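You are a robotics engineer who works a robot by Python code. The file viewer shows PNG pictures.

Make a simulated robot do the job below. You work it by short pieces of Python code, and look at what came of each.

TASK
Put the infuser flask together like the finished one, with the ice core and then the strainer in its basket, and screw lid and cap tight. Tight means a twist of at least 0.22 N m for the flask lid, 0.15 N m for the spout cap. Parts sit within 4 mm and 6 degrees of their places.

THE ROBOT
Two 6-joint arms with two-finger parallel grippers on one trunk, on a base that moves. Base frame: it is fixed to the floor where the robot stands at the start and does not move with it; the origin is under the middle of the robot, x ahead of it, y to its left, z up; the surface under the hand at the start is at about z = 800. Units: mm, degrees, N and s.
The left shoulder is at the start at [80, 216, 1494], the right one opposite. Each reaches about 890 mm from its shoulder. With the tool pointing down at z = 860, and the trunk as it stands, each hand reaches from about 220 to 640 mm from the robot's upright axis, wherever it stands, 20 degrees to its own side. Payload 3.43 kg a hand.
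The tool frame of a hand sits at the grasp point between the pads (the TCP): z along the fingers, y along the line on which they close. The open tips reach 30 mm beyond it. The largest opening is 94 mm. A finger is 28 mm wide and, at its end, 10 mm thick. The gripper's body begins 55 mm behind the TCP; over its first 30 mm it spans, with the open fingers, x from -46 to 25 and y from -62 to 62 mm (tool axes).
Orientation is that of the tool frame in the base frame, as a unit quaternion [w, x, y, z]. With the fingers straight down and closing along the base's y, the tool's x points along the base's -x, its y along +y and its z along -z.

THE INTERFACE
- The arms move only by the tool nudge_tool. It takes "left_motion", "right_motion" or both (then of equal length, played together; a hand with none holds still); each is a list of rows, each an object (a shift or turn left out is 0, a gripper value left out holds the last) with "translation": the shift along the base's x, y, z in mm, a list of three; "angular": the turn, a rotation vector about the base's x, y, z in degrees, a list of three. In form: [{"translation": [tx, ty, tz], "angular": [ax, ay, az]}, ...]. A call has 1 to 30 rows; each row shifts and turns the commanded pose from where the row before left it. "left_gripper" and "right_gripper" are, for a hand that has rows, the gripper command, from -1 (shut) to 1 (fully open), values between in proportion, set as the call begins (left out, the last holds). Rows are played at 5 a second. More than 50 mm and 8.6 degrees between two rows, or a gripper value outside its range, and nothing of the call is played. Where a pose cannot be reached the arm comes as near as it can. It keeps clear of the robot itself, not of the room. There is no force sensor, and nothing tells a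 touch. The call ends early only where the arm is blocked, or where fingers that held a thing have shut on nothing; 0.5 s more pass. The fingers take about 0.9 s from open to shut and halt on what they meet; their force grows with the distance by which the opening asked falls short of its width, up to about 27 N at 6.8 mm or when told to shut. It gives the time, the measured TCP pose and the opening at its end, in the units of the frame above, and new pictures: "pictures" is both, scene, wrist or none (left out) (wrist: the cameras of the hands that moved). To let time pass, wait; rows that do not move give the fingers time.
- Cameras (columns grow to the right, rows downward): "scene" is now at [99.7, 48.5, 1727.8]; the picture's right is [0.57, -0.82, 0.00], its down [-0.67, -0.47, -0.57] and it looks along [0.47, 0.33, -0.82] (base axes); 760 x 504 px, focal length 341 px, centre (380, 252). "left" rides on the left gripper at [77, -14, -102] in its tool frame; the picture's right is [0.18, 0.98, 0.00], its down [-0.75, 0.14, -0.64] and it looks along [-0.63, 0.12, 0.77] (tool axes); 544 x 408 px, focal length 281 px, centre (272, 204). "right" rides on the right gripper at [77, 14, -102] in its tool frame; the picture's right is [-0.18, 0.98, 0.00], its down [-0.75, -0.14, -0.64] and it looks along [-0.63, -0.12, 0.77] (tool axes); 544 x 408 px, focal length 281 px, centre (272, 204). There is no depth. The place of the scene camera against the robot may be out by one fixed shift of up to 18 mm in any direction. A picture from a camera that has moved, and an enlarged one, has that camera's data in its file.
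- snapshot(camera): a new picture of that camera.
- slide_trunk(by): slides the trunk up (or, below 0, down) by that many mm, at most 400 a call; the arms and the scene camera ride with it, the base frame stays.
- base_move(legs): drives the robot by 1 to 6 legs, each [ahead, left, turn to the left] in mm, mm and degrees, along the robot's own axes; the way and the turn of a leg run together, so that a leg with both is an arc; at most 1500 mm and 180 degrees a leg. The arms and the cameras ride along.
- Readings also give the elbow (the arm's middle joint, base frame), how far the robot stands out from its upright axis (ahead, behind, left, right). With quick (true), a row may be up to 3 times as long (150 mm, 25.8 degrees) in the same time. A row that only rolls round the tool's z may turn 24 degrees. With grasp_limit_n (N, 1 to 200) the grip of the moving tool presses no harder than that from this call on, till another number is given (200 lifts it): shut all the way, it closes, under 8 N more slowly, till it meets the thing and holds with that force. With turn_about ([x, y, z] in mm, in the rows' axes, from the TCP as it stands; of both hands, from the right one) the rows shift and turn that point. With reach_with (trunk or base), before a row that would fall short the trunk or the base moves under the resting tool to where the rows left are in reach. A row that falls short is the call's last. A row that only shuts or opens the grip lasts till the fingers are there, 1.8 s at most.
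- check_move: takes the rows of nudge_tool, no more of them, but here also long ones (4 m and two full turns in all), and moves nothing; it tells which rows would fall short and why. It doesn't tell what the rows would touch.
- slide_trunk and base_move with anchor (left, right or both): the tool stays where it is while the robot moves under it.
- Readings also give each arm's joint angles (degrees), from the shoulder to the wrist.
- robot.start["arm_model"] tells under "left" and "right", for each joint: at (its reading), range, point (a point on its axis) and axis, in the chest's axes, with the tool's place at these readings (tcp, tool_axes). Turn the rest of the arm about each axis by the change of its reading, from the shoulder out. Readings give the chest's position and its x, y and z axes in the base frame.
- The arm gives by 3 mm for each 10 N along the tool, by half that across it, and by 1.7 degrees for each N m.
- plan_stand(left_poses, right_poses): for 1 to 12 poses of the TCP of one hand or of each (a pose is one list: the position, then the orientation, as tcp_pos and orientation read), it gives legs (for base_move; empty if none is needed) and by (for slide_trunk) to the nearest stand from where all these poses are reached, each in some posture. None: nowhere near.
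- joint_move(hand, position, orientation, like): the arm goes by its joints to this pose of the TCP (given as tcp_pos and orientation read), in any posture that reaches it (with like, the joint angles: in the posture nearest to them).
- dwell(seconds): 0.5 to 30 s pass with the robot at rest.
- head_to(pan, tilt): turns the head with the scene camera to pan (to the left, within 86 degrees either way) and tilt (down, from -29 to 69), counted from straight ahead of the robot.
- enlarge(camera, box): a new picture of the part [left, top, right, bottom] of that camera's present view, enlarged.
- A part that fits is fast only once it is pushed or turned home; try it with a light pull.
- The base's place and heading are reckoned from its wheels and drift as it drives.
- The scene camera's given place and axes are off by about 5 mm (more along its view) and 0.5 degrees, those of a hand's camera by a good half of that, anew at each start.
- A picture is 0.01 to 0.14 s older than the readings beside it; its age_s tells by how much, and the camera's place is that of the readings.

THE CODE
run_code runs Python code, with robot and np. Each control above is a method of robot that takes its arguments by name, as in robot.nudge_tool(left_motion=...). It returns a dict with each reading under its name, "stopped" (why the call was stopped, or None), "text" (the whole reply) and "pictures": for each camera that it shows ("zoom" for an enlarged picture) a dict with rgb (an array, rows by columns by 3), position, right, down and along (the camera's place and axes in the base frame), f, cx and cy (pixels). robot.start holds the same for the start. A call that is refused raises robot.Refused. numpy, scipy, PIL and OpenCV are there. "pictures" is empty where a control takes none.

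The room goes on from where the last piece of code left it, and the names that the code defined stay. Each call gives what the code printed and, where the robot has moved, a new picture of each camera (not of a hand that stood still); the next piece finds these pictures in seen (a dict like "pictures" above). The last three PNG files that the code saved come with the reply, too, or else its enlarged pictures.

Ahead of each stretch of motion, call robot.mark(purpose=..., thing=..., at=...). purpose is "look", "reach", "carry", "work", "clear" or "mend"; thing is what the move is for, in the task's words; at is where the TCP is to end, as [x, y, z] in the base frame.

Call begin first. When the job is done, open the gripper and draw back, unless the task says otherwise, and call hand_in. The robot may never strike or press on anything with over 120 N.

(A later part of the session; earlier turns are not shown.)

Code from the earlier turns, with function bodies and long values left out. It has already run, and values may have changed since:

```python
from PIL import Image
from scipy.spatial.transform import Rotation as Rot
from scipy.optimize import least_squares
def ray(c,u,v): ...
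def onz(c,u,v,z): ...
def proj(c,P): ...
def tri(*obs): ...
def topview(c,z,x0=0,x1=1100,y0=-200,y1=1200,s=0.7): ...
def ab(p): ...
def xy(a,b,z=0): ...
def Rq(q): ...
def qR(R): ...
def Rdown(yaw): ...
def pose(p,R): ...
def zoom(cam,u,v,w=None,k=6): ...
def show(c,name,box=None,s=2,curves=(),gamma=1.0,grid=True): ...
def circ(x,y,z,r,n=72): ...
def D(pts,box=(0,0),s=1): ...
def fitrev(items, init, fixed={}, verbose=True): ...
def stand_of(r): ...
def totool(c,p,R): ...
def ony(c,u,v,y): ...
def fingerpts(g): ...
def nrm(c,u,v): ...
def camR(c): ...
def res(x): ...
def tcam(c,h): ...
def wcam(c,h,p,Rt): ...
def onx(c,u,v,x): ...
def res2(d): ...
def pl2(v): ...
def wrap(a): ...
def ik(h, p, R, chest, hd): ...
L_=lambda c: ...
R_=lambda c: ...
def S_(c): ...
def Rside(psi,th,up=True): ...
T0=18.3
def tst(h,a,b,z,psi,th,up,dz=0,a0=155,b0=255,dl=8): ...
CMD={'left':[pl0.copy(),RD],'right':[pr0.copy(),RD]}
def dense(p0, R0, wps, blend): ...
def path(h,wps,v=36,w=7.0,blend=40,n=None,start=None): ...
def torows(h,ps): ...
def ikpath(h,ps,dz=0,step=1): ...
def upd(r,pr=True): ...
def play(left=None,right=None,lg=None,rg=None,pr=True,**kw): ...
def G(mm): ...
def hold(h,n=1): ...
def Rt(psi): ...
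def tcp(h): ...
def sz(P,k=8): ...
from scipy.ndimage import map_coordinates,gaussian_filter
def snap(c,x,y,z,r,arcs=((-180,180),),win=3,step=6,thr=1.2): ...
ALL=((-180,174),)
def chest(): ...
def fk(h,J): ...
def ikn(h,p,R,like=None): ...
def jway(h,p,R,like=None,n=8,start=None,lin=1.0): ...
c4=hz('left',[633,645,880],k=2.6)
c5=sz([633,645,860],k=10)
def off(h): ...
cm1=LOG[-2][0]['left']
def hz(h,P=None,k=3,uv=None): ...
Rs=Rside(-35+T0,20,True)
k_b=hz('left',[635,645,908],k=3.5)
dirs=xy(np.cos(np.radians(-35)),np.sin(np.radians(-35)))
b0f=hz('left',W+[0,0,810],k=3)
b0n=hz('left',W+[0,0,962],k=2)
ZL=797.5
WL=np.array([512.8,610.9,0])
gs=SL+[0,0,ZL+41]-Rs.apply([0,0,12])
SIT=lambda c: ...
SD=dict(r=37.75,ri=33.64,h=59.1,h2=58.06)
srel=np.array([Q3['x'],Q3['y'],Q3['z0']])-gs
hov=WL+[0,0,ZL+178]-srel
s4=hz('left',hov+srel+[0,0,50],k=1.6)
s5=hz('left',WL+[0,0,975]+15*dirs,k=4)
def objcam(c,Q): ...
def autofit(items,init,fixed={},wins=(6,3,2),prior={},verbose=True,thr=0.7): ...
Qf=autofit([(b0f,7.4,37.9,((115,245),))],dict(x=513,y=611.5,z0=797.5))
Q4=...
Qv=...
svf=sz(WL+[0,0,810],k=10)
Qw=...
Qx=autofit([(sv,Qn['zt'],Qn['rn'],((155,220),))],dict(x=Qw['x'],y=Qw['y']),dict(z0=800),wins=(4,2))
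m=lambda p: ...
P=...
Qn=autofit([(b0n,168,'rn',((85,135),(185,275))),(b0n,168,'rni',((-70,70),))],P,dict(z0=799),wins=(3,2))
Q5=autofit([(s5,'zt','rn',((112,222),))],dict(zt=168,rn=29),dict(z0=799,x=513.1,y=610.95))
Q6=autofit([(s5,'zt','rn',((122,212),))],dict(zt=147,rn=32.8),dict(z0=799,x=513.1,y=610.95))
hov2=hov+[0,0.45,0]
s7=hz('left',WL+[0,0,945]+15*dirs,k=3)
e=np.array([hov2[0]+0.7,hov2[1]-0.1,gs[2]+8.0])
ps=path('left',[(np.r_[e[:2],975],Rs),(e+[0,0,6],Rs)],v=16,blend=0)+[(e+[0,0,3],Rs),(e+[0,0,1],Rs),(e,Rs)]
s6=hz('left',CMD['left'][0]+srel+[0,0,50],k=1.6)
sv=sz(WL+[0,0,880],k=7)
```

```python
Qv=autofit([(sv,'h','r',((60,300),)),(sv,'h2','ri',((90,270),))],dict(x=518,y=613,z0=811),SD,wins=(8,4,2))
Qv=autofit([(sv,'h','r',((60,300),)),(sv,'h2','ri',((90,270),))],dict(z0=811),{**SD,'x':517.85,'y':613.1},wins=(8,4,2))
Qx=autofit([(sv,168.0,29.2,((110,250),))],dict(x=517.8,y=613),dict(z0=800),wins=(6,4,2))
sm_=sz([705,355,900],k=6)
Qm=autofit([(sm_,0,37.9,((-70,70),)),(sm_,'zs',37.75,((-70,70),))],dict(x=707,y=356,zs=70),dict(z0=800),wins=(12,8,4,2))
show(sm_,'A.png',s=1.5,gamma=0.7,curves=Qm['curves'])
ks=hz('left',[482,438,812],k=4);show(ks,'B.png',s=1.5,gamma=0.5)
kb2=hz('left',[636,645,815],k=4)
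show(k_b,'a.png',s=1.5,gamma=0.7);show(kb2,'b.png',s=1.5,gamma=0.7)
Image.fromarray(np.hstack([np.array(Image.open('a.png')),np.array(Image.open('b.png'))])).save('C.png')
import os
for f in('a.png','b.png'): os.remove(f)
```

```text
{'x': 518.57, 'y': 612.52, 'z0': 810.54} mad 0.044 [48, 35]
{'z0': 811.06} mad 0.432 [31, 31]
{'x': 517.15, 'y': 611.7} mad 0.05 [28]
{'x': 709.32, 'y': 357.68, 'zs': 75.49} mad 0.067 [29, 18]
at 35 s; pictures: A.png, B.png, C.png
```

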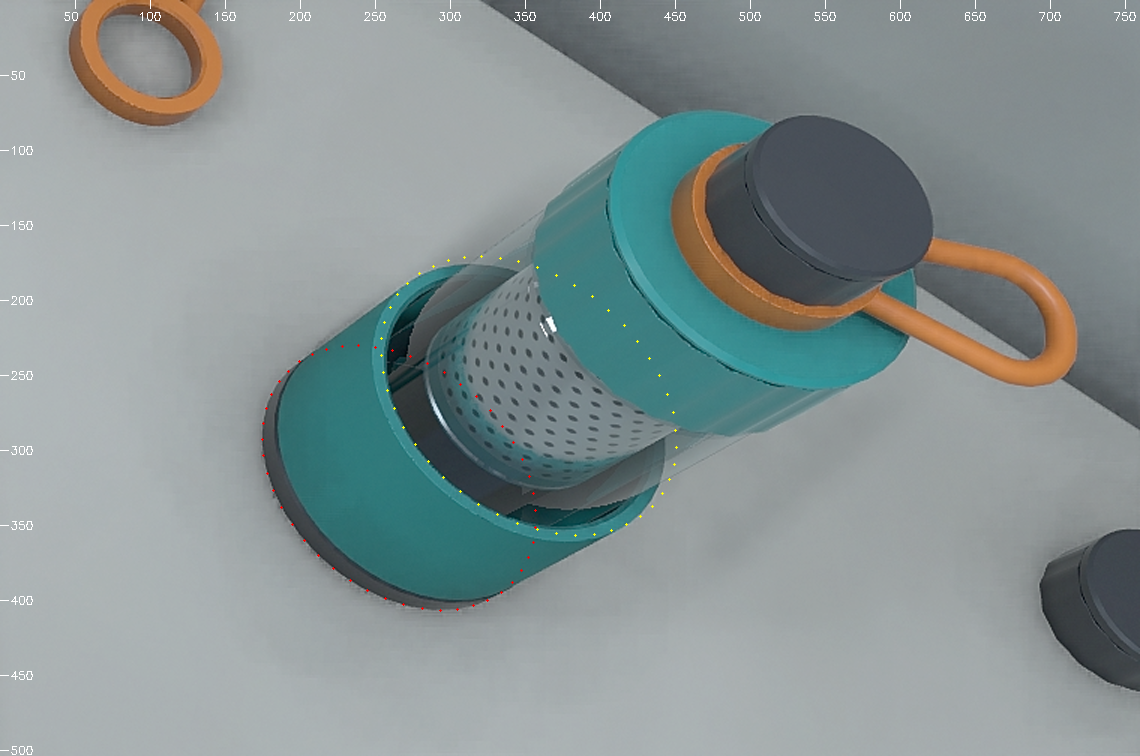

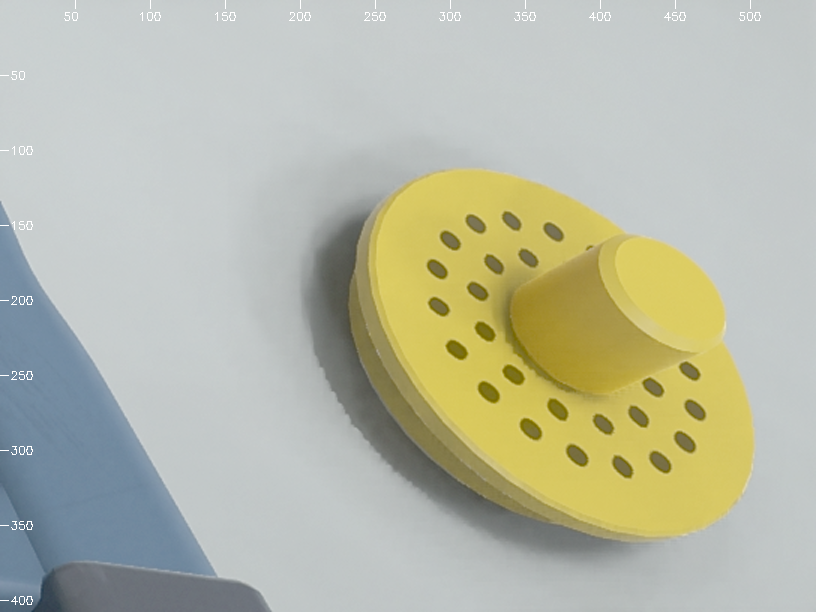

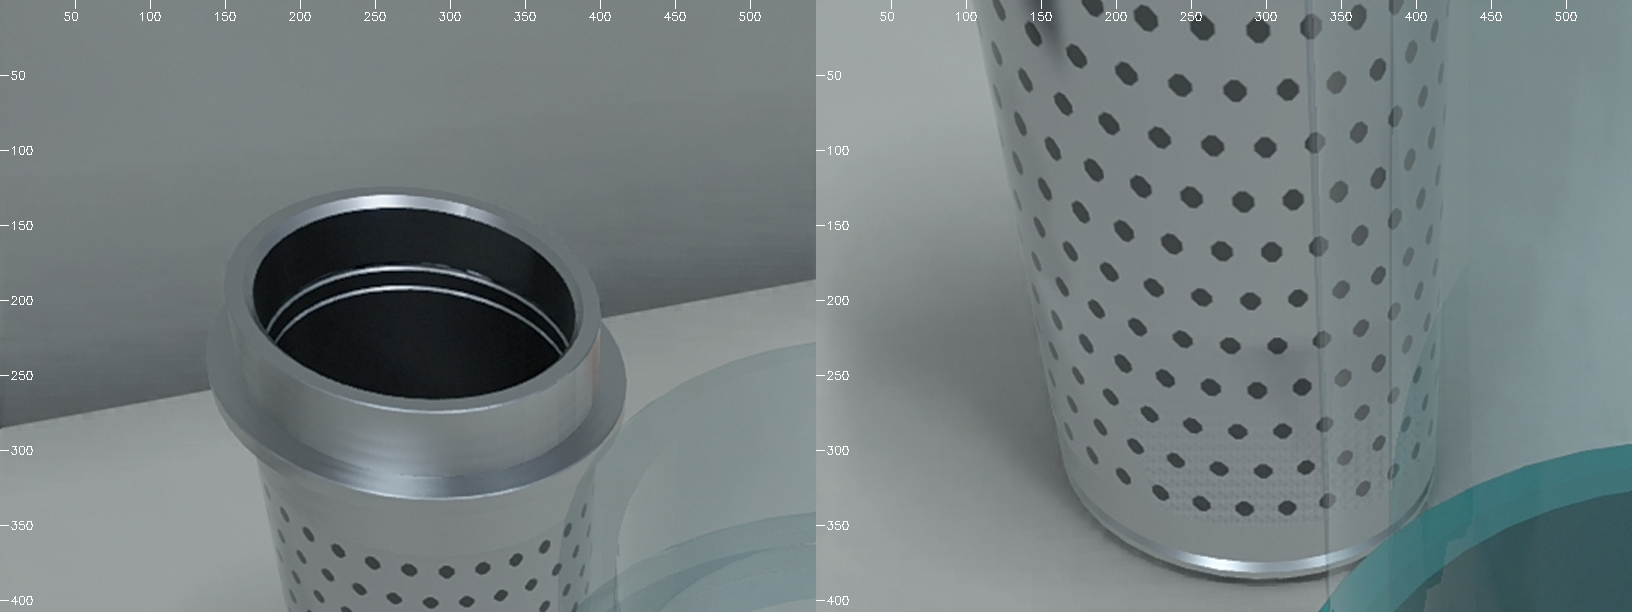

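```python
Qm=autofit([(sm_,0,37.9,((-70,70),)),(sm_,'zs',37.75,((-110,110),))],dict(x=709.3,y=357.7,zs=70),dict(z0=800),wins=(2,2))
c4c=wcam(c4,'left',*cm1)
m=lambda p:D(p,(0,0),1.5);m2=lambda p:D(p,(0,0),2)
Pb=fitrev([(k_b,m([(253,290),(300,227),(392,208),(510,237),(576,312),(535,380),(440,400),(320,370)]),'zi','ri'),
(c4c,m2([(695,210),(715,168),(758,157),(860,192),(945,270),(972,338),(950,383),(905,394),(810,360),(725,280)]),'zi','ri'),
(k_b,m([(224,290),(270,214),(390,186),(520,218),(602,318),(550,392),(440,413),(300,378)]),'zt','r'),
(c4c,m2([(678,200),(700,151),(752,136),(870,175),(965,262),(999,345),(970,400),(915,411),(800,368),(710,280)]),'zt','r'),
(k_b,m([(206,365),(250,445),(340,489),(435,499),(540,482),(605,438),(626,380)]),'zf','rf'),
(c4c,m2([(587,240),(615,183),(670,161),(615,320),(700,415),(800,472),(870,482),(930,460)]),'zf','rf'),
(k_b,m([(240,400),(310,452),(435,474),(530,457),(585,415)]),'zc','r')],dict(x=636,y=645,zi=113,ri=21,zt=114,r=24,zf=100,rf=29,zc=104),dict(z0=799))
print(fitrev([(c5,D([(133,680),(160,750),(230,812),(320,834),(400,812),(440,770)],(200,0),2),0,'r'),(c5,D([(315,275),(365,182),(460,150),(590,195),(672,330),(630,420),(520,455),(380,400)],(200,0),2),'zt','r'),(c5,D([(263,310),(295,410),(400,500),(510,521),(630,480),(685,380)],(200,0),2),'zf','rf')],dict(x=636,y=645,r=24,zt=114,zf=100,rf=29),dict(z0=800)))
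ksc=wcam(ks,'left',CMD['left'][0]+[0,0,3.3],Rot.from_rotvec(np.radians([0,-0.5,0]))*CMD['left'][1])
Pst=fitrev([(ksc,m([(349,300),(365,365),(420,445),(480,497),(530,519)]),0,'rp'),
(ksc,m([(356,255),(375,335),(440,435),(530,510),(640,542)]),'z1','r'),
(ksc,m([(368,250),(400,188),(470,168),(560,192),(735,365),(754,440),(730,510),(650,537),(540,502),(440,420),(385,330)]),'z2','r'),
(ksc,m([(511,312),(535,365),(595,394),(625,389)]),'z3','rk'),
(ksc,m([(599,272),(612,240),(640,234),(700,265),(726,318),(695,353),(635,328)]),'zk','rk')],dict(x=482,y=438,rp=20,z1=8,r=24,z2=11,z3=12,zk=25,rk=7.5),dict(z0=799))
```

```text
{'x': 709.3, 'y': 357.58, 'zs': 69.84} mad 0.075 [29, 43]
{'x': 634.5, 'y': 643.4, 'zi': 112.1, 'ri': 20.5, 'zt': 112.9, 'r': 24.1, 'zf': 102.5, 'rf': 28.8, 'zc': 101.7} rms 1.41
{'x': 639.1, 'y': 645.2, 'r': 23.8, 'zt': 111.6, 'zf': 101.0, 'rf': 28.2} rms 0.22
{'x': 639.1, 'y': 645.2, 'r': 23.8, 'zt': 111.6, 'zf': 101.0, 'rf': 28.2}
{'x': 481.8, 'y': 439.2, 'rp': 21.1, 'z1': 5.7, 'r': 24.4, 'z2': 7.4, 'z3': 8.8, 'zk': 21.0, 'rk': 7.7} rms 0.21
at 35 s; pictures: none, as the robot has not moved
```

```python
Pb=fitrev([(k_b,m([(253,290),(300,227),(392,208),(510,237),(576,312),(535,380),(440,400),(320,370)]),'zi','ri'),
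(k_b,m([(224,290),(270,214),(390,186),(520,218),(602,318),(550,392),(440,413),(300,378)]),0,24),
(k_b,m([(206,365),(250,445),(340,489),(435,499),(540,482),(605,438),(626,380)]),'zf','rf'),
(k_b,m([(240,400),(310,452),(435,474),(530,457),(585,415)]),'zc',24)],dict(x=636,y=645,z0=912,zi=-1,ri=21,zf=-12,rf=29,zc=-10))
BK=np.array([635,644.5,0])
Rk=Rside(-35+T0,75,True)
# collar top centre in the tool frame
krel=np.array([-2.0,0,23.5])
gk=BK+[0,0,911]-Rk.apply(krel)
ps=path('left',[(CMD['left'][0]+[0,0,150],Rs),(CMD['left'][0]+[0,0,175]+0.3*(BK-WL),Rside(-35+T0,42,True)),(gk+[0,0,75],Rside(-35+T0,68,True)),(gk+[0,0,30],Rk)],v=32,blend=25)
ikpath('left',ps,step=2)
def handpts(gap):
    P=[[x,s*y,z] for x in(-14,0,14) for s in(-1,1) for y in(gap/2,gap/2+10) for z in(30,10)]+[[x,s*y,z] for x in(-14,0,14) for s in(-1,1) for y in(gap/2,gap/2+16) for z in(5,-20,-55)]
    P+=[[x,y,z] for x in(-25,0,25) for y in np.linspace(-50,50,7) for z in(-55,-75)]+[[x,y,z] for x in(-48,28) for y in np.linspace(-50,50,7) for z in(-75,-110)]
    P+=[[79+x,y,-102+z] for x in(-18,18) for y in(-36,0,36) for z in(-18,18)]
    return np.array(P,float)
def clear(ps,cyl,gap=94):
    H=handpts(gap);out={}
    for n,(x,y,rad,zt) in cyl.items():
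        best=1e9
        for p,R in ps:
            Q=R.apply(H)+p;dr=np.hypot(Q[:,0]-x,Q[:,1]-y)-rad;dz=Q[:,2]-zt
            best=min(best,np.where((dr>0)&(dz>0),np.hypot(dr,dz),np.maximum(dr,dz)).min())
        out[n]=round(float(best),1)
    return out
print(clear(ps+[(gk,Rk)],dict(bottle=(*WL[:2],33,968),basket=(*BK[:2],29,911))))
print(ikn('left',WL+[0,0,967+8+112]-Rk.apply(krel),Rk,[0,20,100,10,-110,140]))
```

```text
{'x': 632.8, 'y': 643.9, 'z0': 911.4, 'zi': -0.8, 'ri': 20.3, 'zf': -9.8, 'rf': 28.0, 'zc': -9.3} rms 0.49
0 [  2.   5.  52.  97. -42.  62.] m49 dJ4 tcp [669. 426.] 862 wrist [511. 537.] 932
2 [  2.  -1.  71.  82. -42.  81.] m64 dJ10 tcp [669. 426.] 916 wrist [511. 537.] 986
4 [  2.  -5.  87.  70. -45.  99.] m60 dJ8 tcp [669. 426.] 978 wrist [511. 537.] 1048
6 [  0.  -3.  96.  49. -52. 121.] m51 dJ12 tcp [685. 426.] 1011 wrist [538. 528.] 1110
8 [ -3.   5.  96.  31. -64. 137.] m35 dJ7 tcp [710. 424.] 1022 wrist [586. 511.] 1160
10 [ -7.  18.  84.  20. -74. 144.] m28 dJ7 tcp [758. 419.] 1017 wrist [664. 485.] 1187
12 [-10.  31.  63.  11. -77. 147.] m25 dJ11 tcp [799. 415.] 998 wrist [740. 457.] 1190
14 [-11.  36.  49.   8. -73. 147.] m24 dJ4 tcp [802. 415.] 964 wrist [758. 445.] 1162
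{'bottle': 13.6, 'basket': 18.1}
[ -11.67   18.19  105.83    8.17 -110.87  152.93]
at 35 s; pictures: none, as the robot has not moved
```

```python
robot.mark(purpose='clear',thing='sleeve',at=(CMD['left'][0]+[0,0,150]).tolist())
r=play(left=[(CMD['left'][0]+[0,0,1.5],Rs)]*3,lg=1,pr=False)
print(r['left_finger_gap'])
assert r['left_finger_gap']>90
robot.mark(purpose='reach',thing='basket',at=gk.tolist())
r=play(left=ps)
k1=hz('left',BK+[0,0,905],k=3)
BD=dict(r=24.0,ri=20.6,h=112.0,hi=111.0,hf=101.0,rf=28.3)
show(k1,'A.png',s=2,gamma=0.7,curves=[circ(*BK[:2],911,24,24),circ(*BK[:2],799,24,24)])
```

```text
93.7
t 39.3 stopped None chest [63.5, 293.2, 1493.4]
  left [630.5 642.  965.1] err [-0.5 -3.7  0.9] [-0.1  -0.1  -0.26] gap 93.7 [-11.7, 35.5, 0.0, 51.0, 8.1, -73.6, 147.6]
  right [528.7 147.7 976.3] err [-0.7 -0.2  0.9] [0.1  0.06 0.01] gap 39.1 [23.3, -8.3, 0.0, 114.2, 0.0, -105.9, -55.8]
at 39 s; pictures: scene, left, A.png
```

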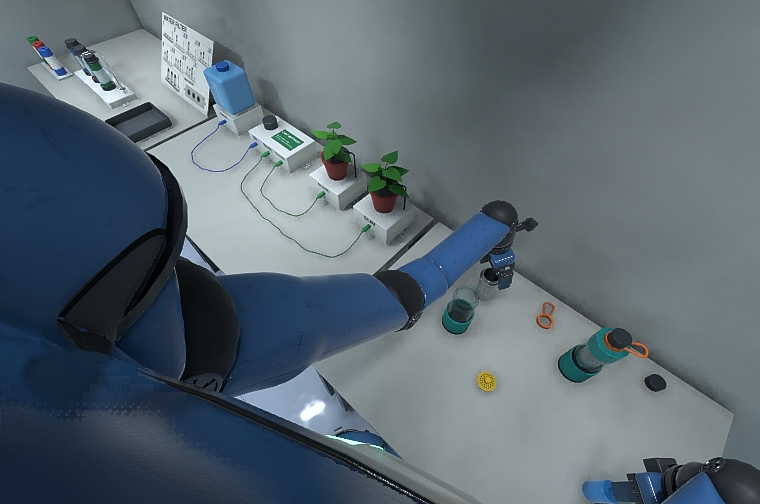

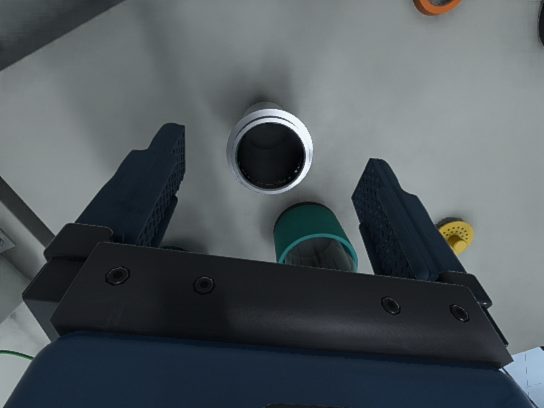

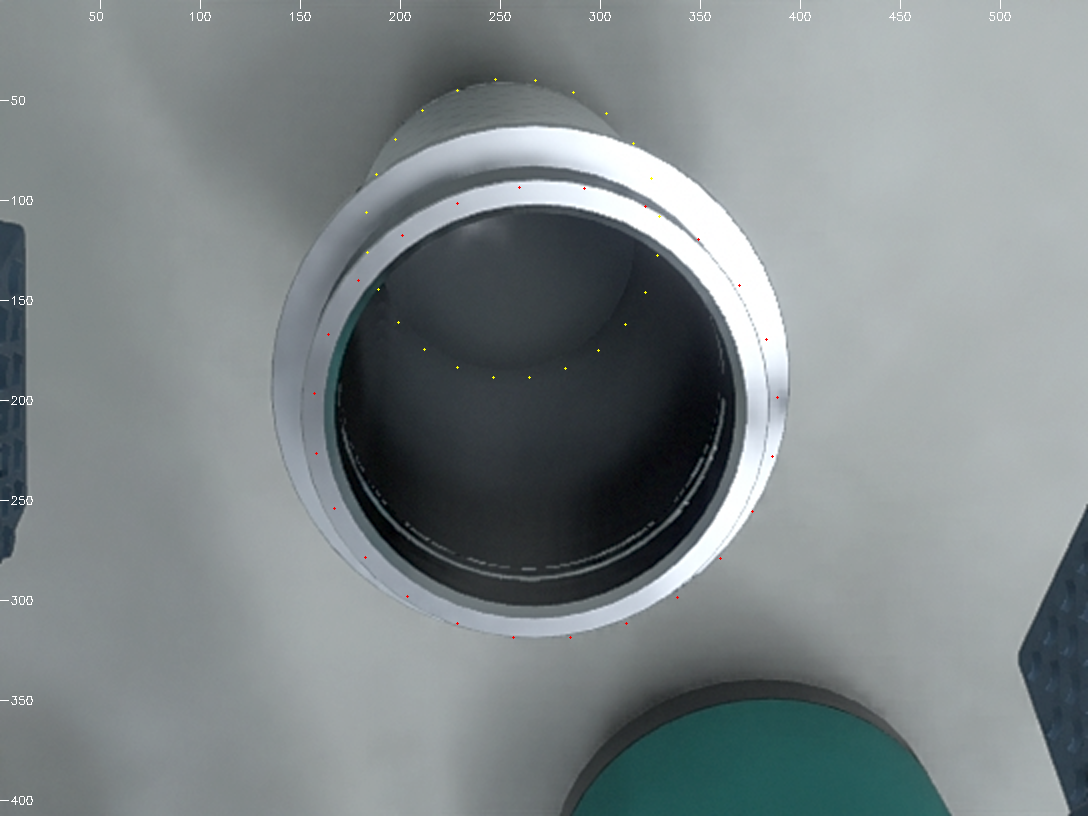

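```python
P=fitrev([(k1,m2([(323,410),(385,265),(535,204),(685,265),(747,410),(685,557),(535,617),(385,557)]),0,'ric'),(k1,m2([(301,410),(370,250),(535,180),(700,247),(769,410),(535,637)]),0,24)],dict(x=636,y=645,z0=911,ric=21.7))
Qk=autofit([(k1,0,'ric',ALL),(k1,0,24,((-60,60),)),(k1,'zf','rf',((-110,110),)),(k1,'zb',24,((-45,45),)),(k1,-1.0,'ri',((110,250),))],{**P,'zf':-11,'rf':28.3,'zb':-110,'ri':20.7},wins=(3,2))
ktop=np.array([Qk['x'],Qk['y'],0.5*(Qk['z0']+910.8)])
gk=ktop-Rk.apply(krel);print(gk)
robot.mark(purpose='reach',thing='basket',at=gk.tolist())
r=play(left=path('left',[(gk,Rk)],v=10),lg=G(62))
k2=hz('left',ktop,k=2.2)
KIT=lambda c:[(c,0,Qk['ric'],ALL),(c,0,24,((-50,50),)),(c,Qk['zf'],Qk['rf'],((-50,50),))]
Qk2=autofit(KIT(k2),dict(x=ktop[0],y=ktop[1],z0=ktop[2]))
show(k2,'A.png',s=1.5,gamma=0.7,curves=Qk2['curves']);show(sz(ktop,k=14),'B.png',s=1.3,gamma=0.7)
```

```text
{'x': 635.7, 'y': 645.5, 'z0': 911.7, 'ric': 21.8} rms 0.08
{'x': 635.66, 'y': 645.54, 'z0': 911.74, 'ric': 21.76, 'zf': -10.05, 'rf': 27.89, 'zb': -101.95, 'ri': 20.74} mad 0.031 [71, 25, 45, 18, 29]
[631.68 646.74 934.49]
t 40.6 stopped None chest [63.8, 293.3, 1493.4]
  left [632.1 643.8 935.9] err [ 0.4 -2.9  1.4] [-0.28  0.29 -0.28] gap 63.7 [-11.5, 38.2, 0.0, 40.5, 8.6, -66.2, 146.2]
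  right [528.9 147.7 976.2] err [-0.5 -0.2  0.8] [0.1  0.06 0.01] gap 39.1 [23.3, -8.3, 0.0, 114.2, 0.0, -105.9, -55.8]
{'x': 634.59, 'y': 644.32, 'z0': 907.43} mad 0.121 [59, 21, 19]
at 41 s; pictures: scene, left, A.png, B.png
```

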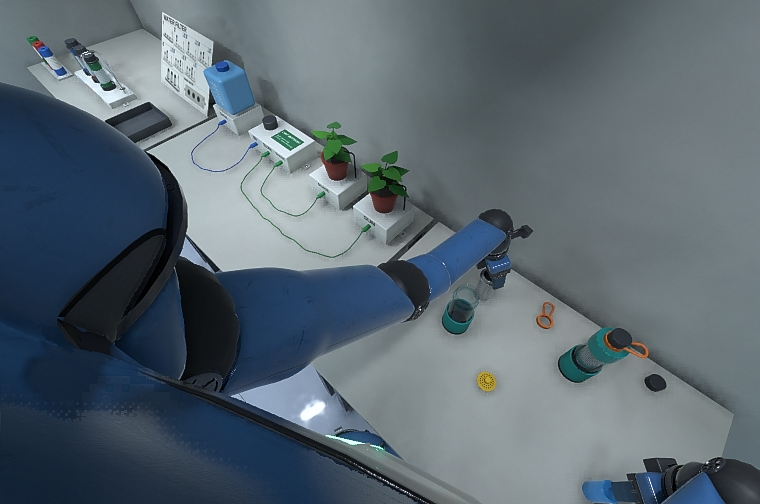

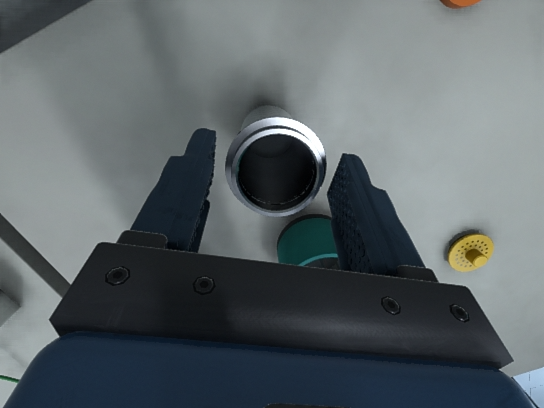

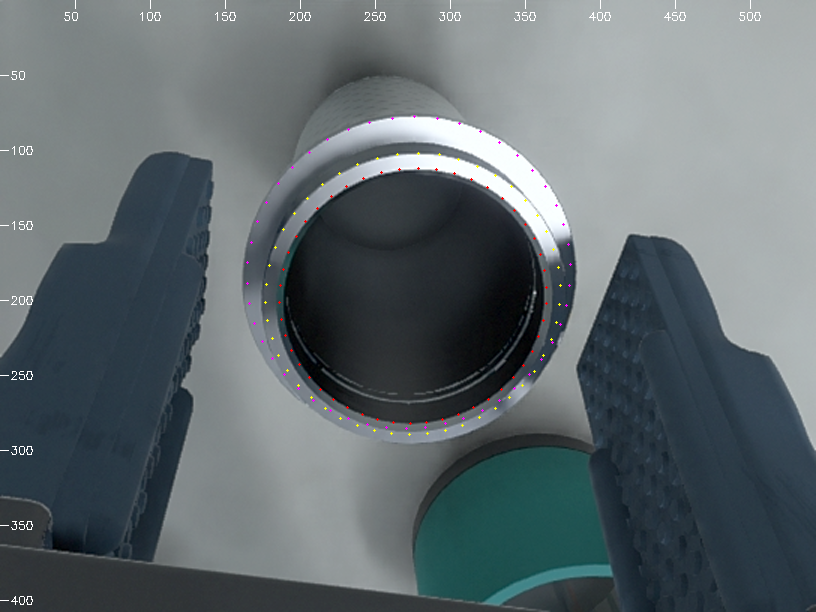

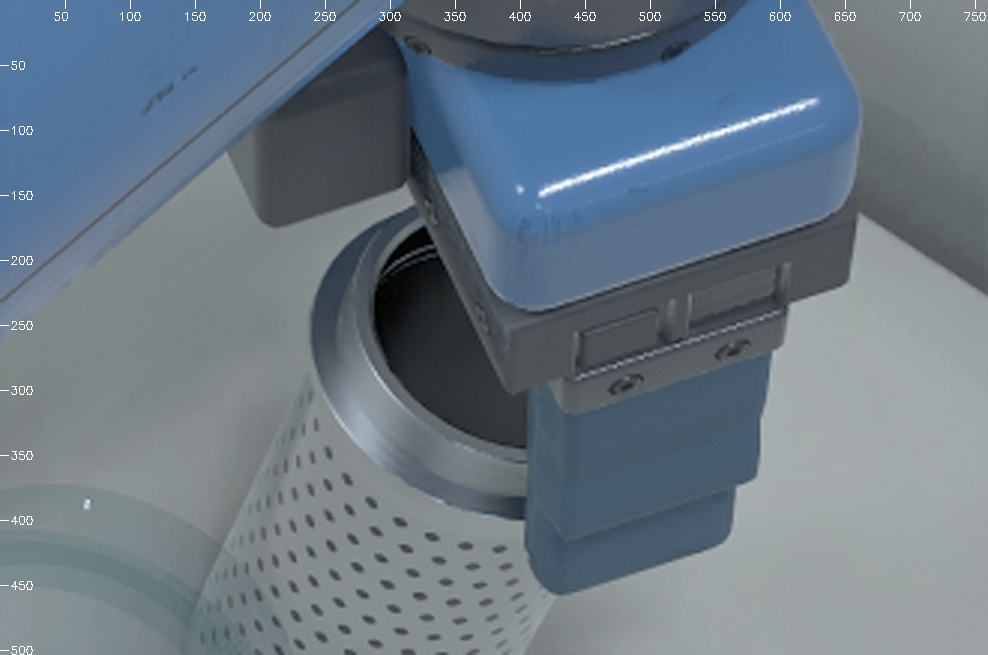

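```python
P=fitrev([(k2,m([(279,300),(322,205),(418,168),(512,207),(552,300),(510,393),(410,432),(318,395)]),0,Qk['ric'])],dict(x=635,y=645,z0=911))
Qk2=autofit(KIT(k2),P,wins=(2,2))
tl=lambda Q,h:CMD[h][1].inv().apply(np.array([Q['x'],Q['y'],Q['z0']])-CMD[h][0])
print(tl(Qk2,'left'))
show(k2,'A.png',s=1.5,gamma=0.7,curves=Qk2['curves'])
```

```text
{'x': 635.2, 'y': 644.2, 'z0': 911.8} rms 0.15
{'x': 635.31, 'y': 644.36, 'z0': 912.19} mad 0.039 [70, 21, 21]
[-1.75  1.24 22.62]
at 41 s; pictures: A.png
```

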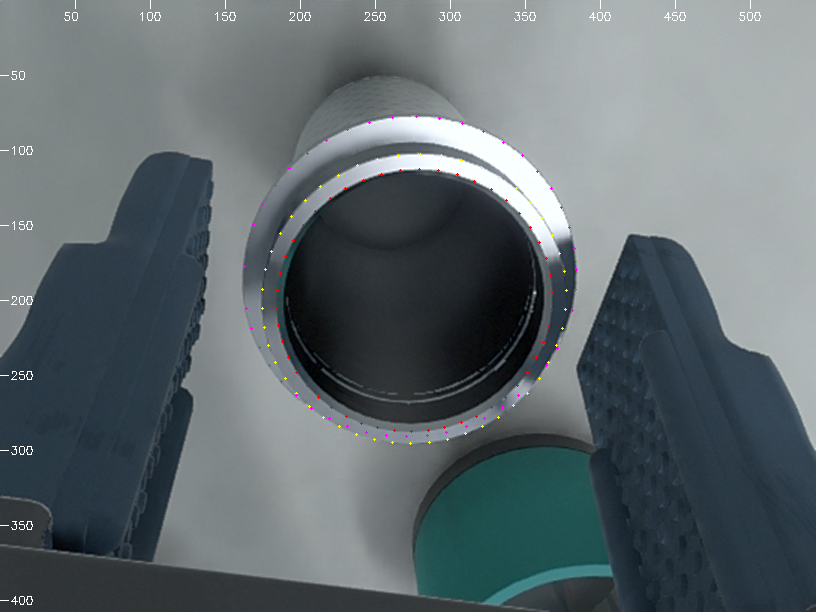

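```python
gk=gk+Rk.apply([0,1.1,0])+[0,0,1.3]
r=play(left=[(gk,Rk)]*6,lg=-1,grasp_limit_n=14)
k3=hz('left',ktop,k=2.2)
Qk3=autofit(KIT(k3)+[(k3,Qk['zb'],24,((-45,45),))],dict(x=635.3,y=644.4,z0=912.2,rx=0,ry=0),wins=(3,2,2));print(tl(Qk3,'left'))
show(k3,'A.png',s=1.5,gamma=0.7,curves=Qk3['curves']);show(sz(ktop,k=14),'B.png',s=1.3,gamma=0.7)
```

```text
t 41.9 stopped None chest [63.8, 293.4, 1493.4]
  left [632.3 644.3 937.2] err [ 0.9 -1.4  1.4] [-0.28  0.29 -0.28] gap 47.6 [-11.6, 38.2, 0.0, 41.0, 8.6, -66.7, 146.4]
  right [529.  147.8 976.2] err [-0.4 -0.1  0.8] [0.1  0.06 0.01] gap 39.1 [23.3, -8.3, 0.0, 114.2, 0.0, -105.9, -55.8]
{'x': 635.12, 'y': 644.64, 'z0': 912.74, 'rx': 0.08, 'ry': -0.22} mad 0.043 [71, 21, 19, 19]
[-2.21 -0.08 23.26]
at 42 s; pictures: scene, left, A.png, B.png
```

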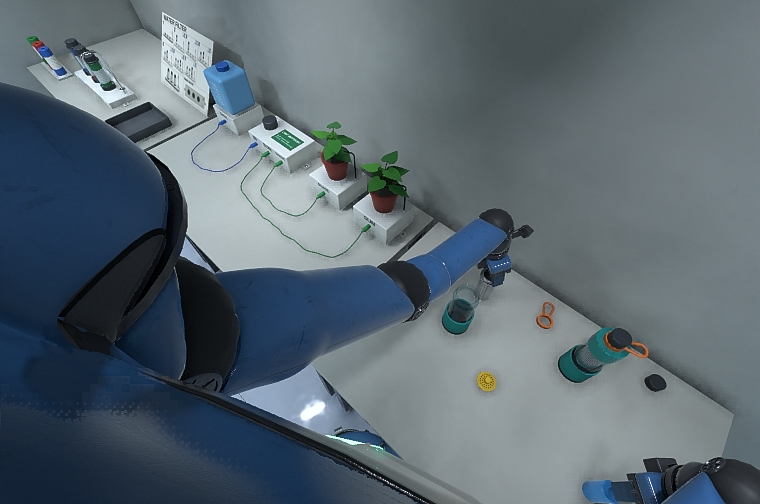

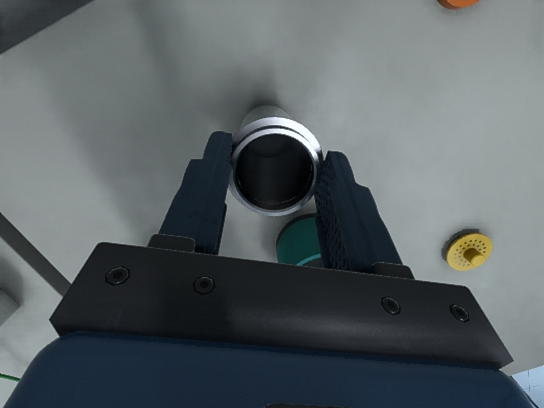

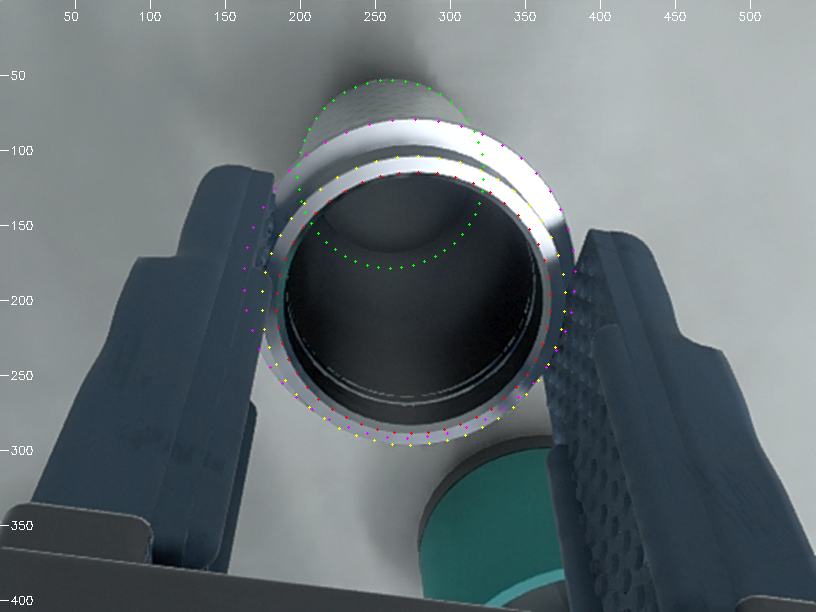

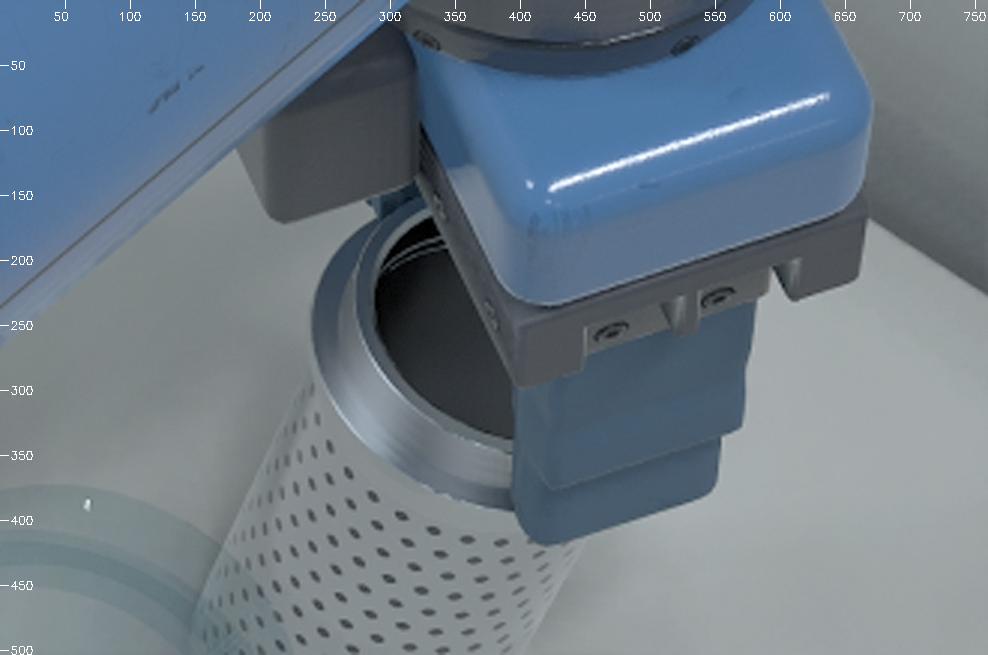

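```python
krelw=np.array([Qk3['x'],Qk3['y'],Qk3['z0']])-gk
WL=np.array([513.5,611.0,0])
hk=np.r_[WL[:2]-krelw[:2],gk[2]+175]
robot.mark(purpose='carry',thing='basket',at=(hk+[0,0,-107]).tolist())
ps=path('left',[(np.r_[gk[:2]+[-10,-3],hk[2]+22],Rk),(hk+[0,0,14],Rk),(hk,Rk)],v=24,blend=[45,12])
r=play(left=ps)
k4=hz('left',hk+krelw+[0,0,-25],k=2.4)
Qk4=autofit(KIT(k4)+[(k4,Qk['zb'],24,((-45,45),))],dict(x=WL[0],y=WL[1],z0=(hk+krelw)[2],rx=0,ry=0),wins=(3,2,2));print(tl(Qk4,'left'))
k5=hz('left',WL+[0,0,965],k=5)
show(k5,'A.png',s=2,gamma=0.7,curves=[circ(*WL[:2],967,29.1,24)])
sv=sz(WL+[0,0,970],k=10);show(sv,'B.png',s=1.8,gamma=0.8)
```

```text
t 45.3 stopped None chest [63.8, 294.7, 1494.4]
  left [ 509.6  610.8 1112.4] err [-0.1 -1.2  1.6] [-0.28  0.29 -0.28] gap 47.6 [-11.9, 18.2, 0.0, 106.4, 8.4, -111.6, 153.2]
  right [529.2 147.9 976.2] err [-0.2  0.   0.8] [0.1  0.06 0.01] gap 39.1 [23.3, -8.3, 0.0, 114.2, 0.0, -105.9, -55.8]
{'x': 513.54, 'y': 610.98, 'z0': 1087.81, 'rx': 0.1, 'ry': -0.22} mad 0.041 [70, 21, 20, 18]
[-2.15 -0.07 23.21]
at 45 s; pictures: scene, left, A.png, B.png
```

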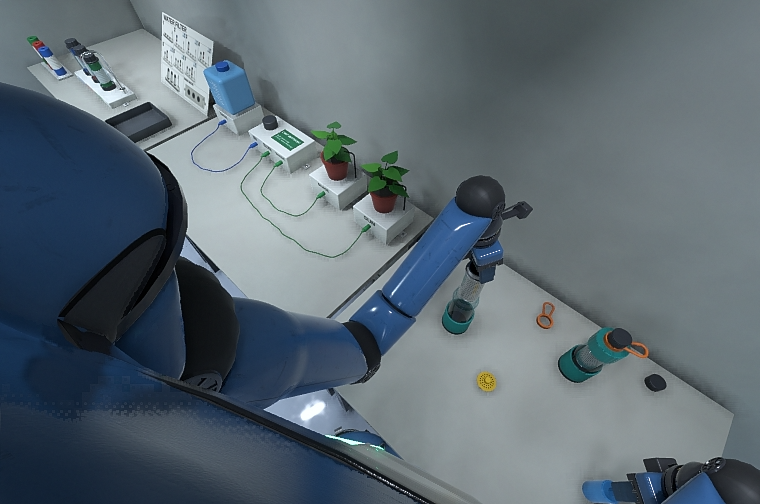

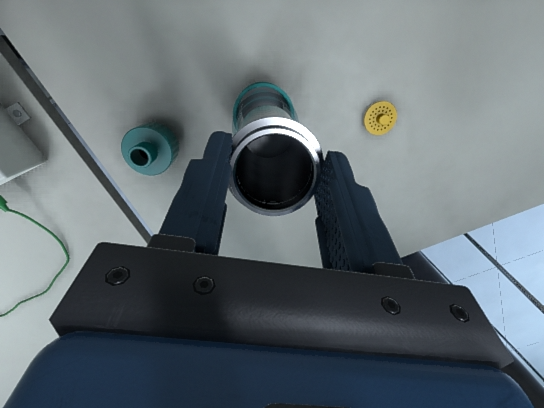

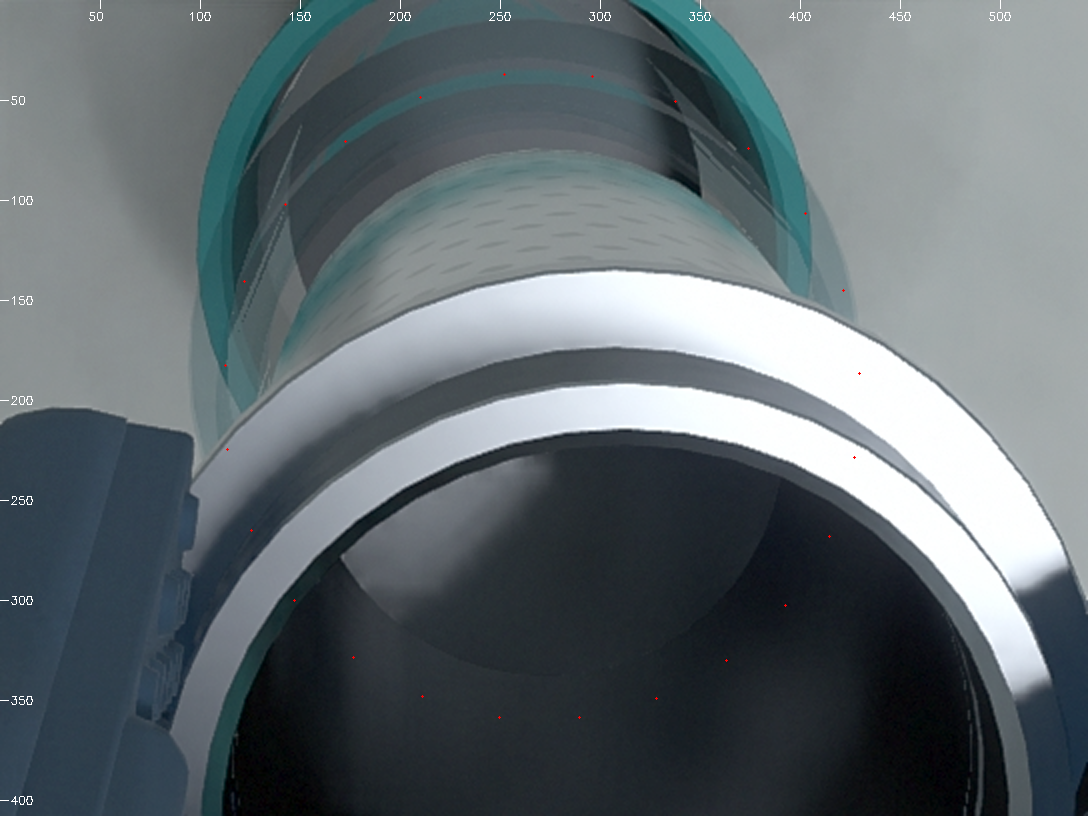

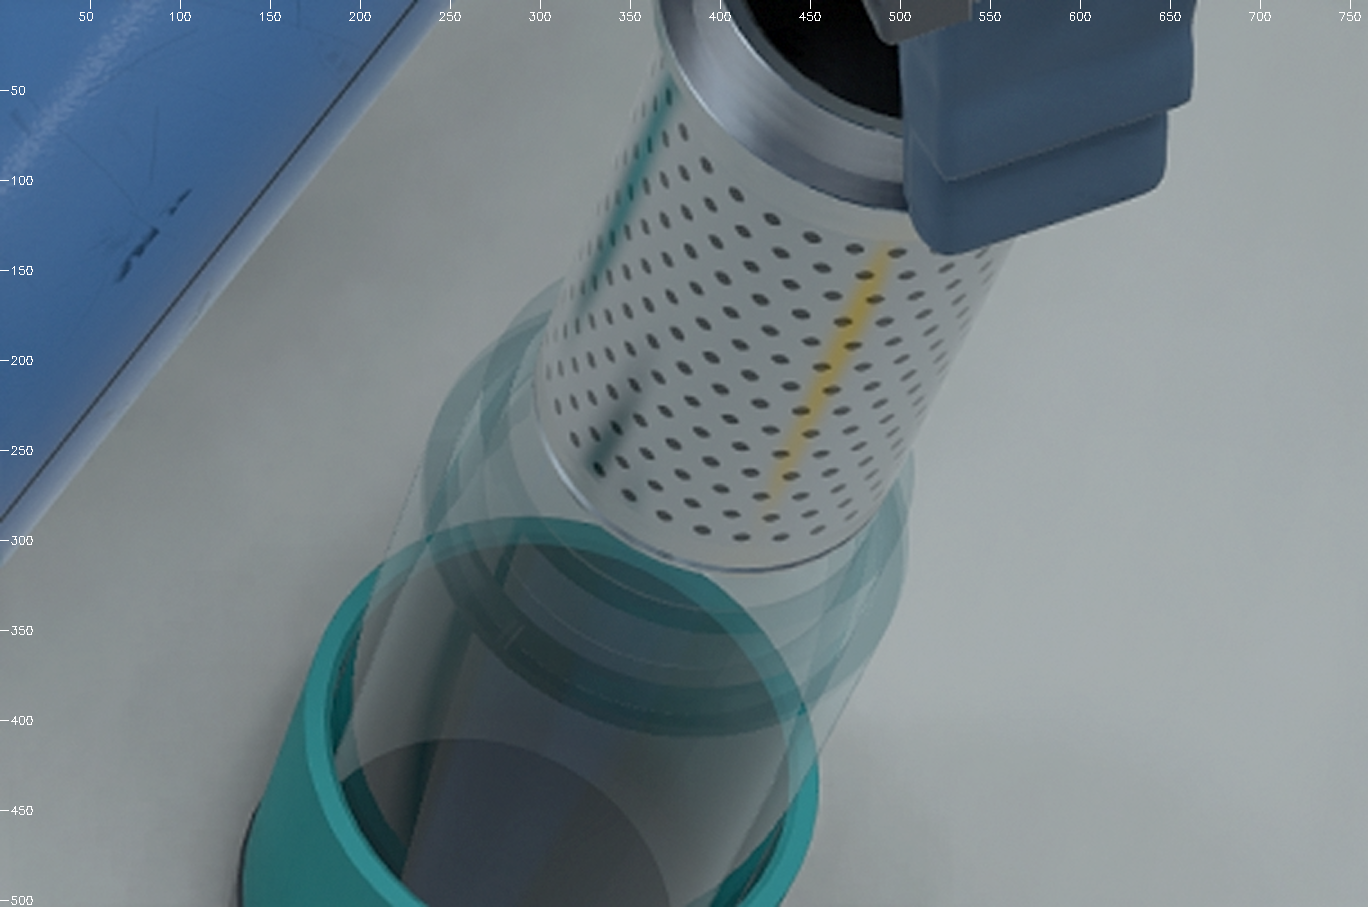

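```python
k6=hz('left',WL+[0,0,900],k=5)
Qa=autofit([(k6,70,37.75,((-100,100),))],dict(x=WL[0],y=WL[1]-1),dict(z0=798.5),wins=(10,5,2))
Qb=autofit([(k6,147.5,'r',((-95,95),))],dict(x=Qa['x'],y=Qa['y'],r=33.1),dict(z0=798.5),wins=(5,3,2))
Qc=autofit([(k6,0,23.7,((-80,70),))],dict(x=514,y=611.2),dict(z0=977.5),wins=(5,3,2))
show(k6,'A.png',s=2,gamma=0.7,curves=Qa['curves']+Qb['curves']+Qc['curves'])
m18=lambda p:D(p,(0,0),1.8)
P=fitrev([(sv,m18([(535,410),(555,470),(610,527),(680,562),(750,574),(820,560),(870,522)]),0,23.7)],dict(x=518,y=612),dict(z0=977))
Qd=autofit([(sv,0,23.7,((-75,75),))],P,dict(z0=977),wins=(3,2))
P=fitrev([(sv,m18([(422,485),(445,590),(520,675),(620,727),(720,737),(820,705),(885,630),(912,520),(450,385),(500,330)]),0,'r')],dict(x=518,y=612,r=33),dict(z0=946))
show(sv,'B.png',box=[200,120,560,440],s=2.5,gamma=0.8,curves=Qd['curves']+[circ(P['x'],P['y'],946,P['r'],36)])
```

```text
{'x': 513.07, 'y': 612.5} mad 0.091 [41]
{'x': 512.91, 'y': 612.13, 'r': 32.85} mad 0.035 [33]
{'x': 513.68, 'y': 611.17} mad 0.039 [26]
{'x': 517.4, 'y': 610.6} rms 0.32
{'x': 517.17, 'y': 610.51} mad 0.236 [30]
{'x': 517.7, 'y': 612.0, 'r': 33.6} rms 0.4
at 45 s; pictures: A.png, B.png
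```

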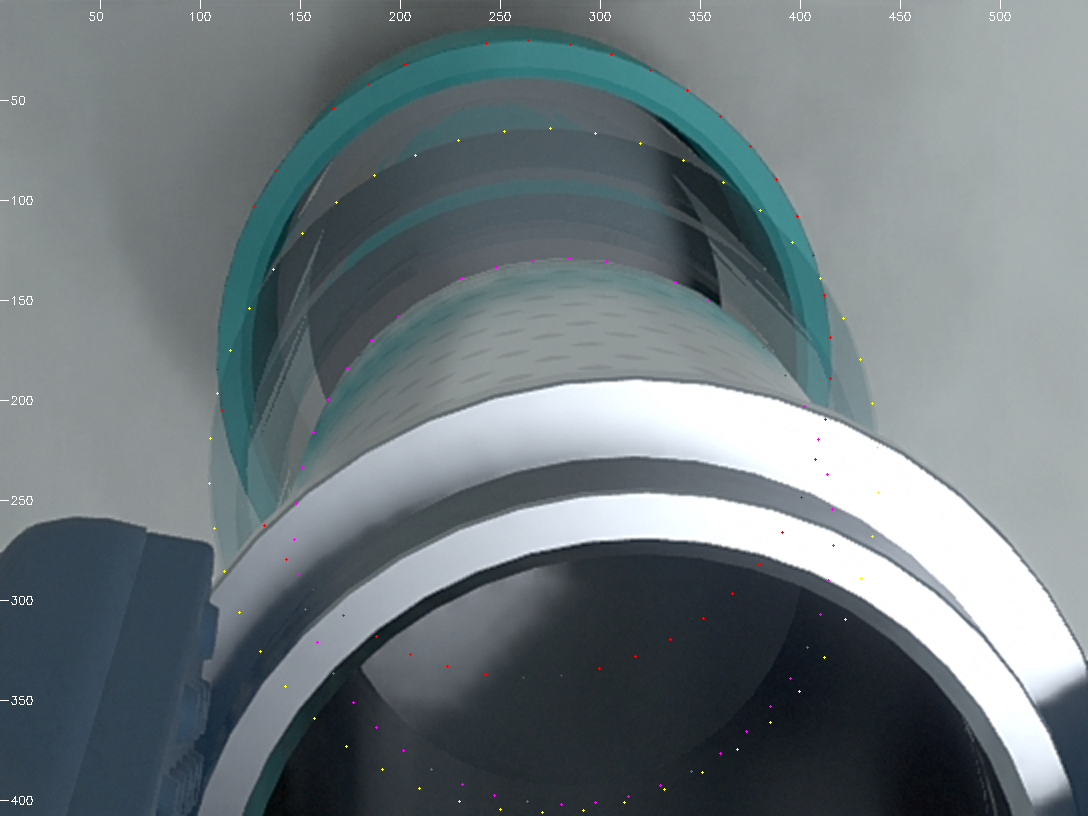

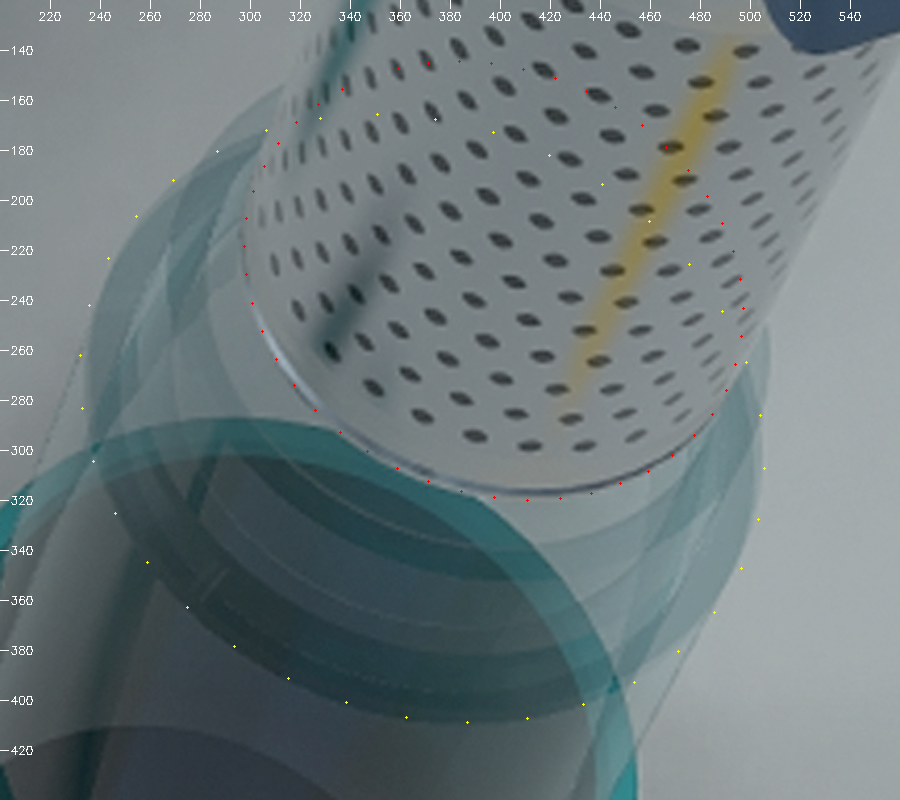

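```python
hk2=hk+[-0.7,0.9,0]
robot.mark(purpose='carry',thing='basket',at=[hk2[0],hk2[1],gk[2]+67])
r=play(left=path('left',[(hk2+[0,0,-2],Rk),(hk2+[0,0,-18],Rk)],v=5,blend=0),pr=False)
def kstate():
    c=hz('left',CMD['left'][0]+krelw+[0,0,-25],k=2.4);p=CMD['left'][0]+krelw
    Q=autofit(KIT(c),dict(x=p[0],y=p[1],z0=p[2]),wins=(3,2,2));print(tl(Q,'left'));return c,Q
c,Q=kstate()
assert np.linalg.norm(tl(Q,'left')-tl(Qk4,'left'))<1.2
e=np.array([hk2[0],hk2[1],gk[2]+67])
r=play(left=path('left',[(e+[0,0,5],Rk)],v=15)+[(e+[0,0,2.5],Rk),(e+[0,0,1],Rk),(e,Rk)])
c,Q=kstate()
sv=sz(WL+[0,0,930],k=8);show(sv,'B.png',s=1.6,gamma=0.8)
```

```text
{'x': 512.8, 'y': 611.88, 'z0': 1069.63} mad 0.039 [71, 21, 20]
[-2.23 -0.06 23.38]
Traceback (most recent call last):
  File "code42", line 9, in <module>
    assert np.linalg.norm(tl(Q,'left')-tl(Qk4,'left'))<1.2
           ^^^^^^^^^^^^^^^^^^^^^^^^^^^^^^^^^^^^^^^^^^^^^^^
AssertionError
at 47 s; pictures: scene, left, 147_zoom.png
```

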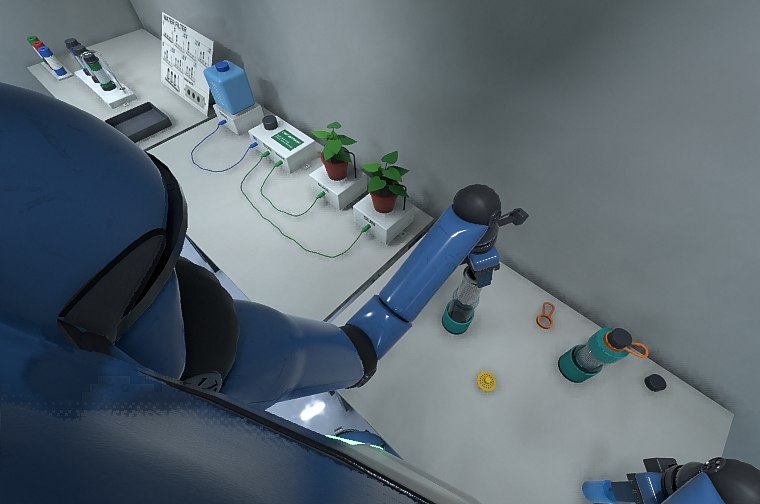

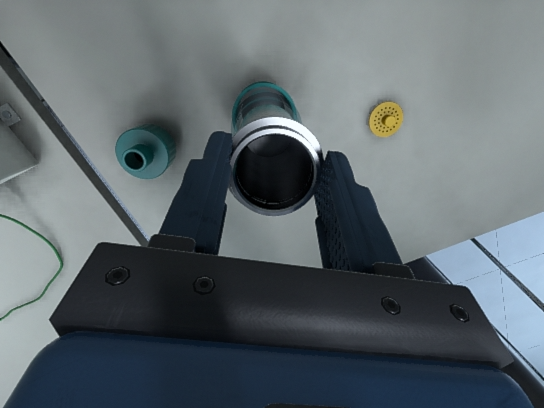

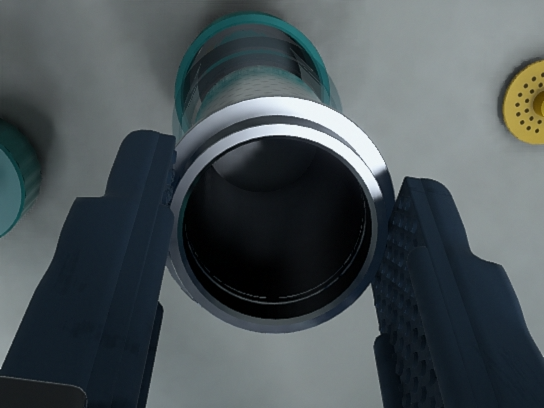

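```python
print(off('left'));assert off('left')[2]<4
e=np.array([hk2[0],hk2[1],gk[2]+67])
r=play(left=path('left',[(e+[0,0,5],Rk)],v=15)+[(e+[0,0,2.5],Rk),(e+[0,0,1],Rk),(e,Rk)])
c,Q=kstate()
sv=sz(WL+[0,0,930],k=8);show(sv,'B.png',s=1.6,gamma=0.8)
```

```text
[ 0.55 -2.44  1.21]
t 49.2 stopped None chest [62.6, 293.8, 1493.1]
  left [ 509.1  611.4 1006.5] err [ 0.1 -1.5  3.7] [-0.1   0.03 -0.13] gap 47.6 [-11.9, 12.6, 0.0, 94.1, 7.7, -93.8, 150.6]
  right [528.8 147.7 976.4] err [-0.6 -0.2  1. ] [0.1  0.06 0.01] gap 39.1 [23.3, -8.3, 0.0, 114.2, 0.0, -105.8, -55.8]
{'x': 512.86, 'y': 611.88, 'z0': 979.82} mad 0.041 [70, 21, 20]
[-2.12 -0.08 23.21]
at 49 s; pictures: scene, left, B.png
```

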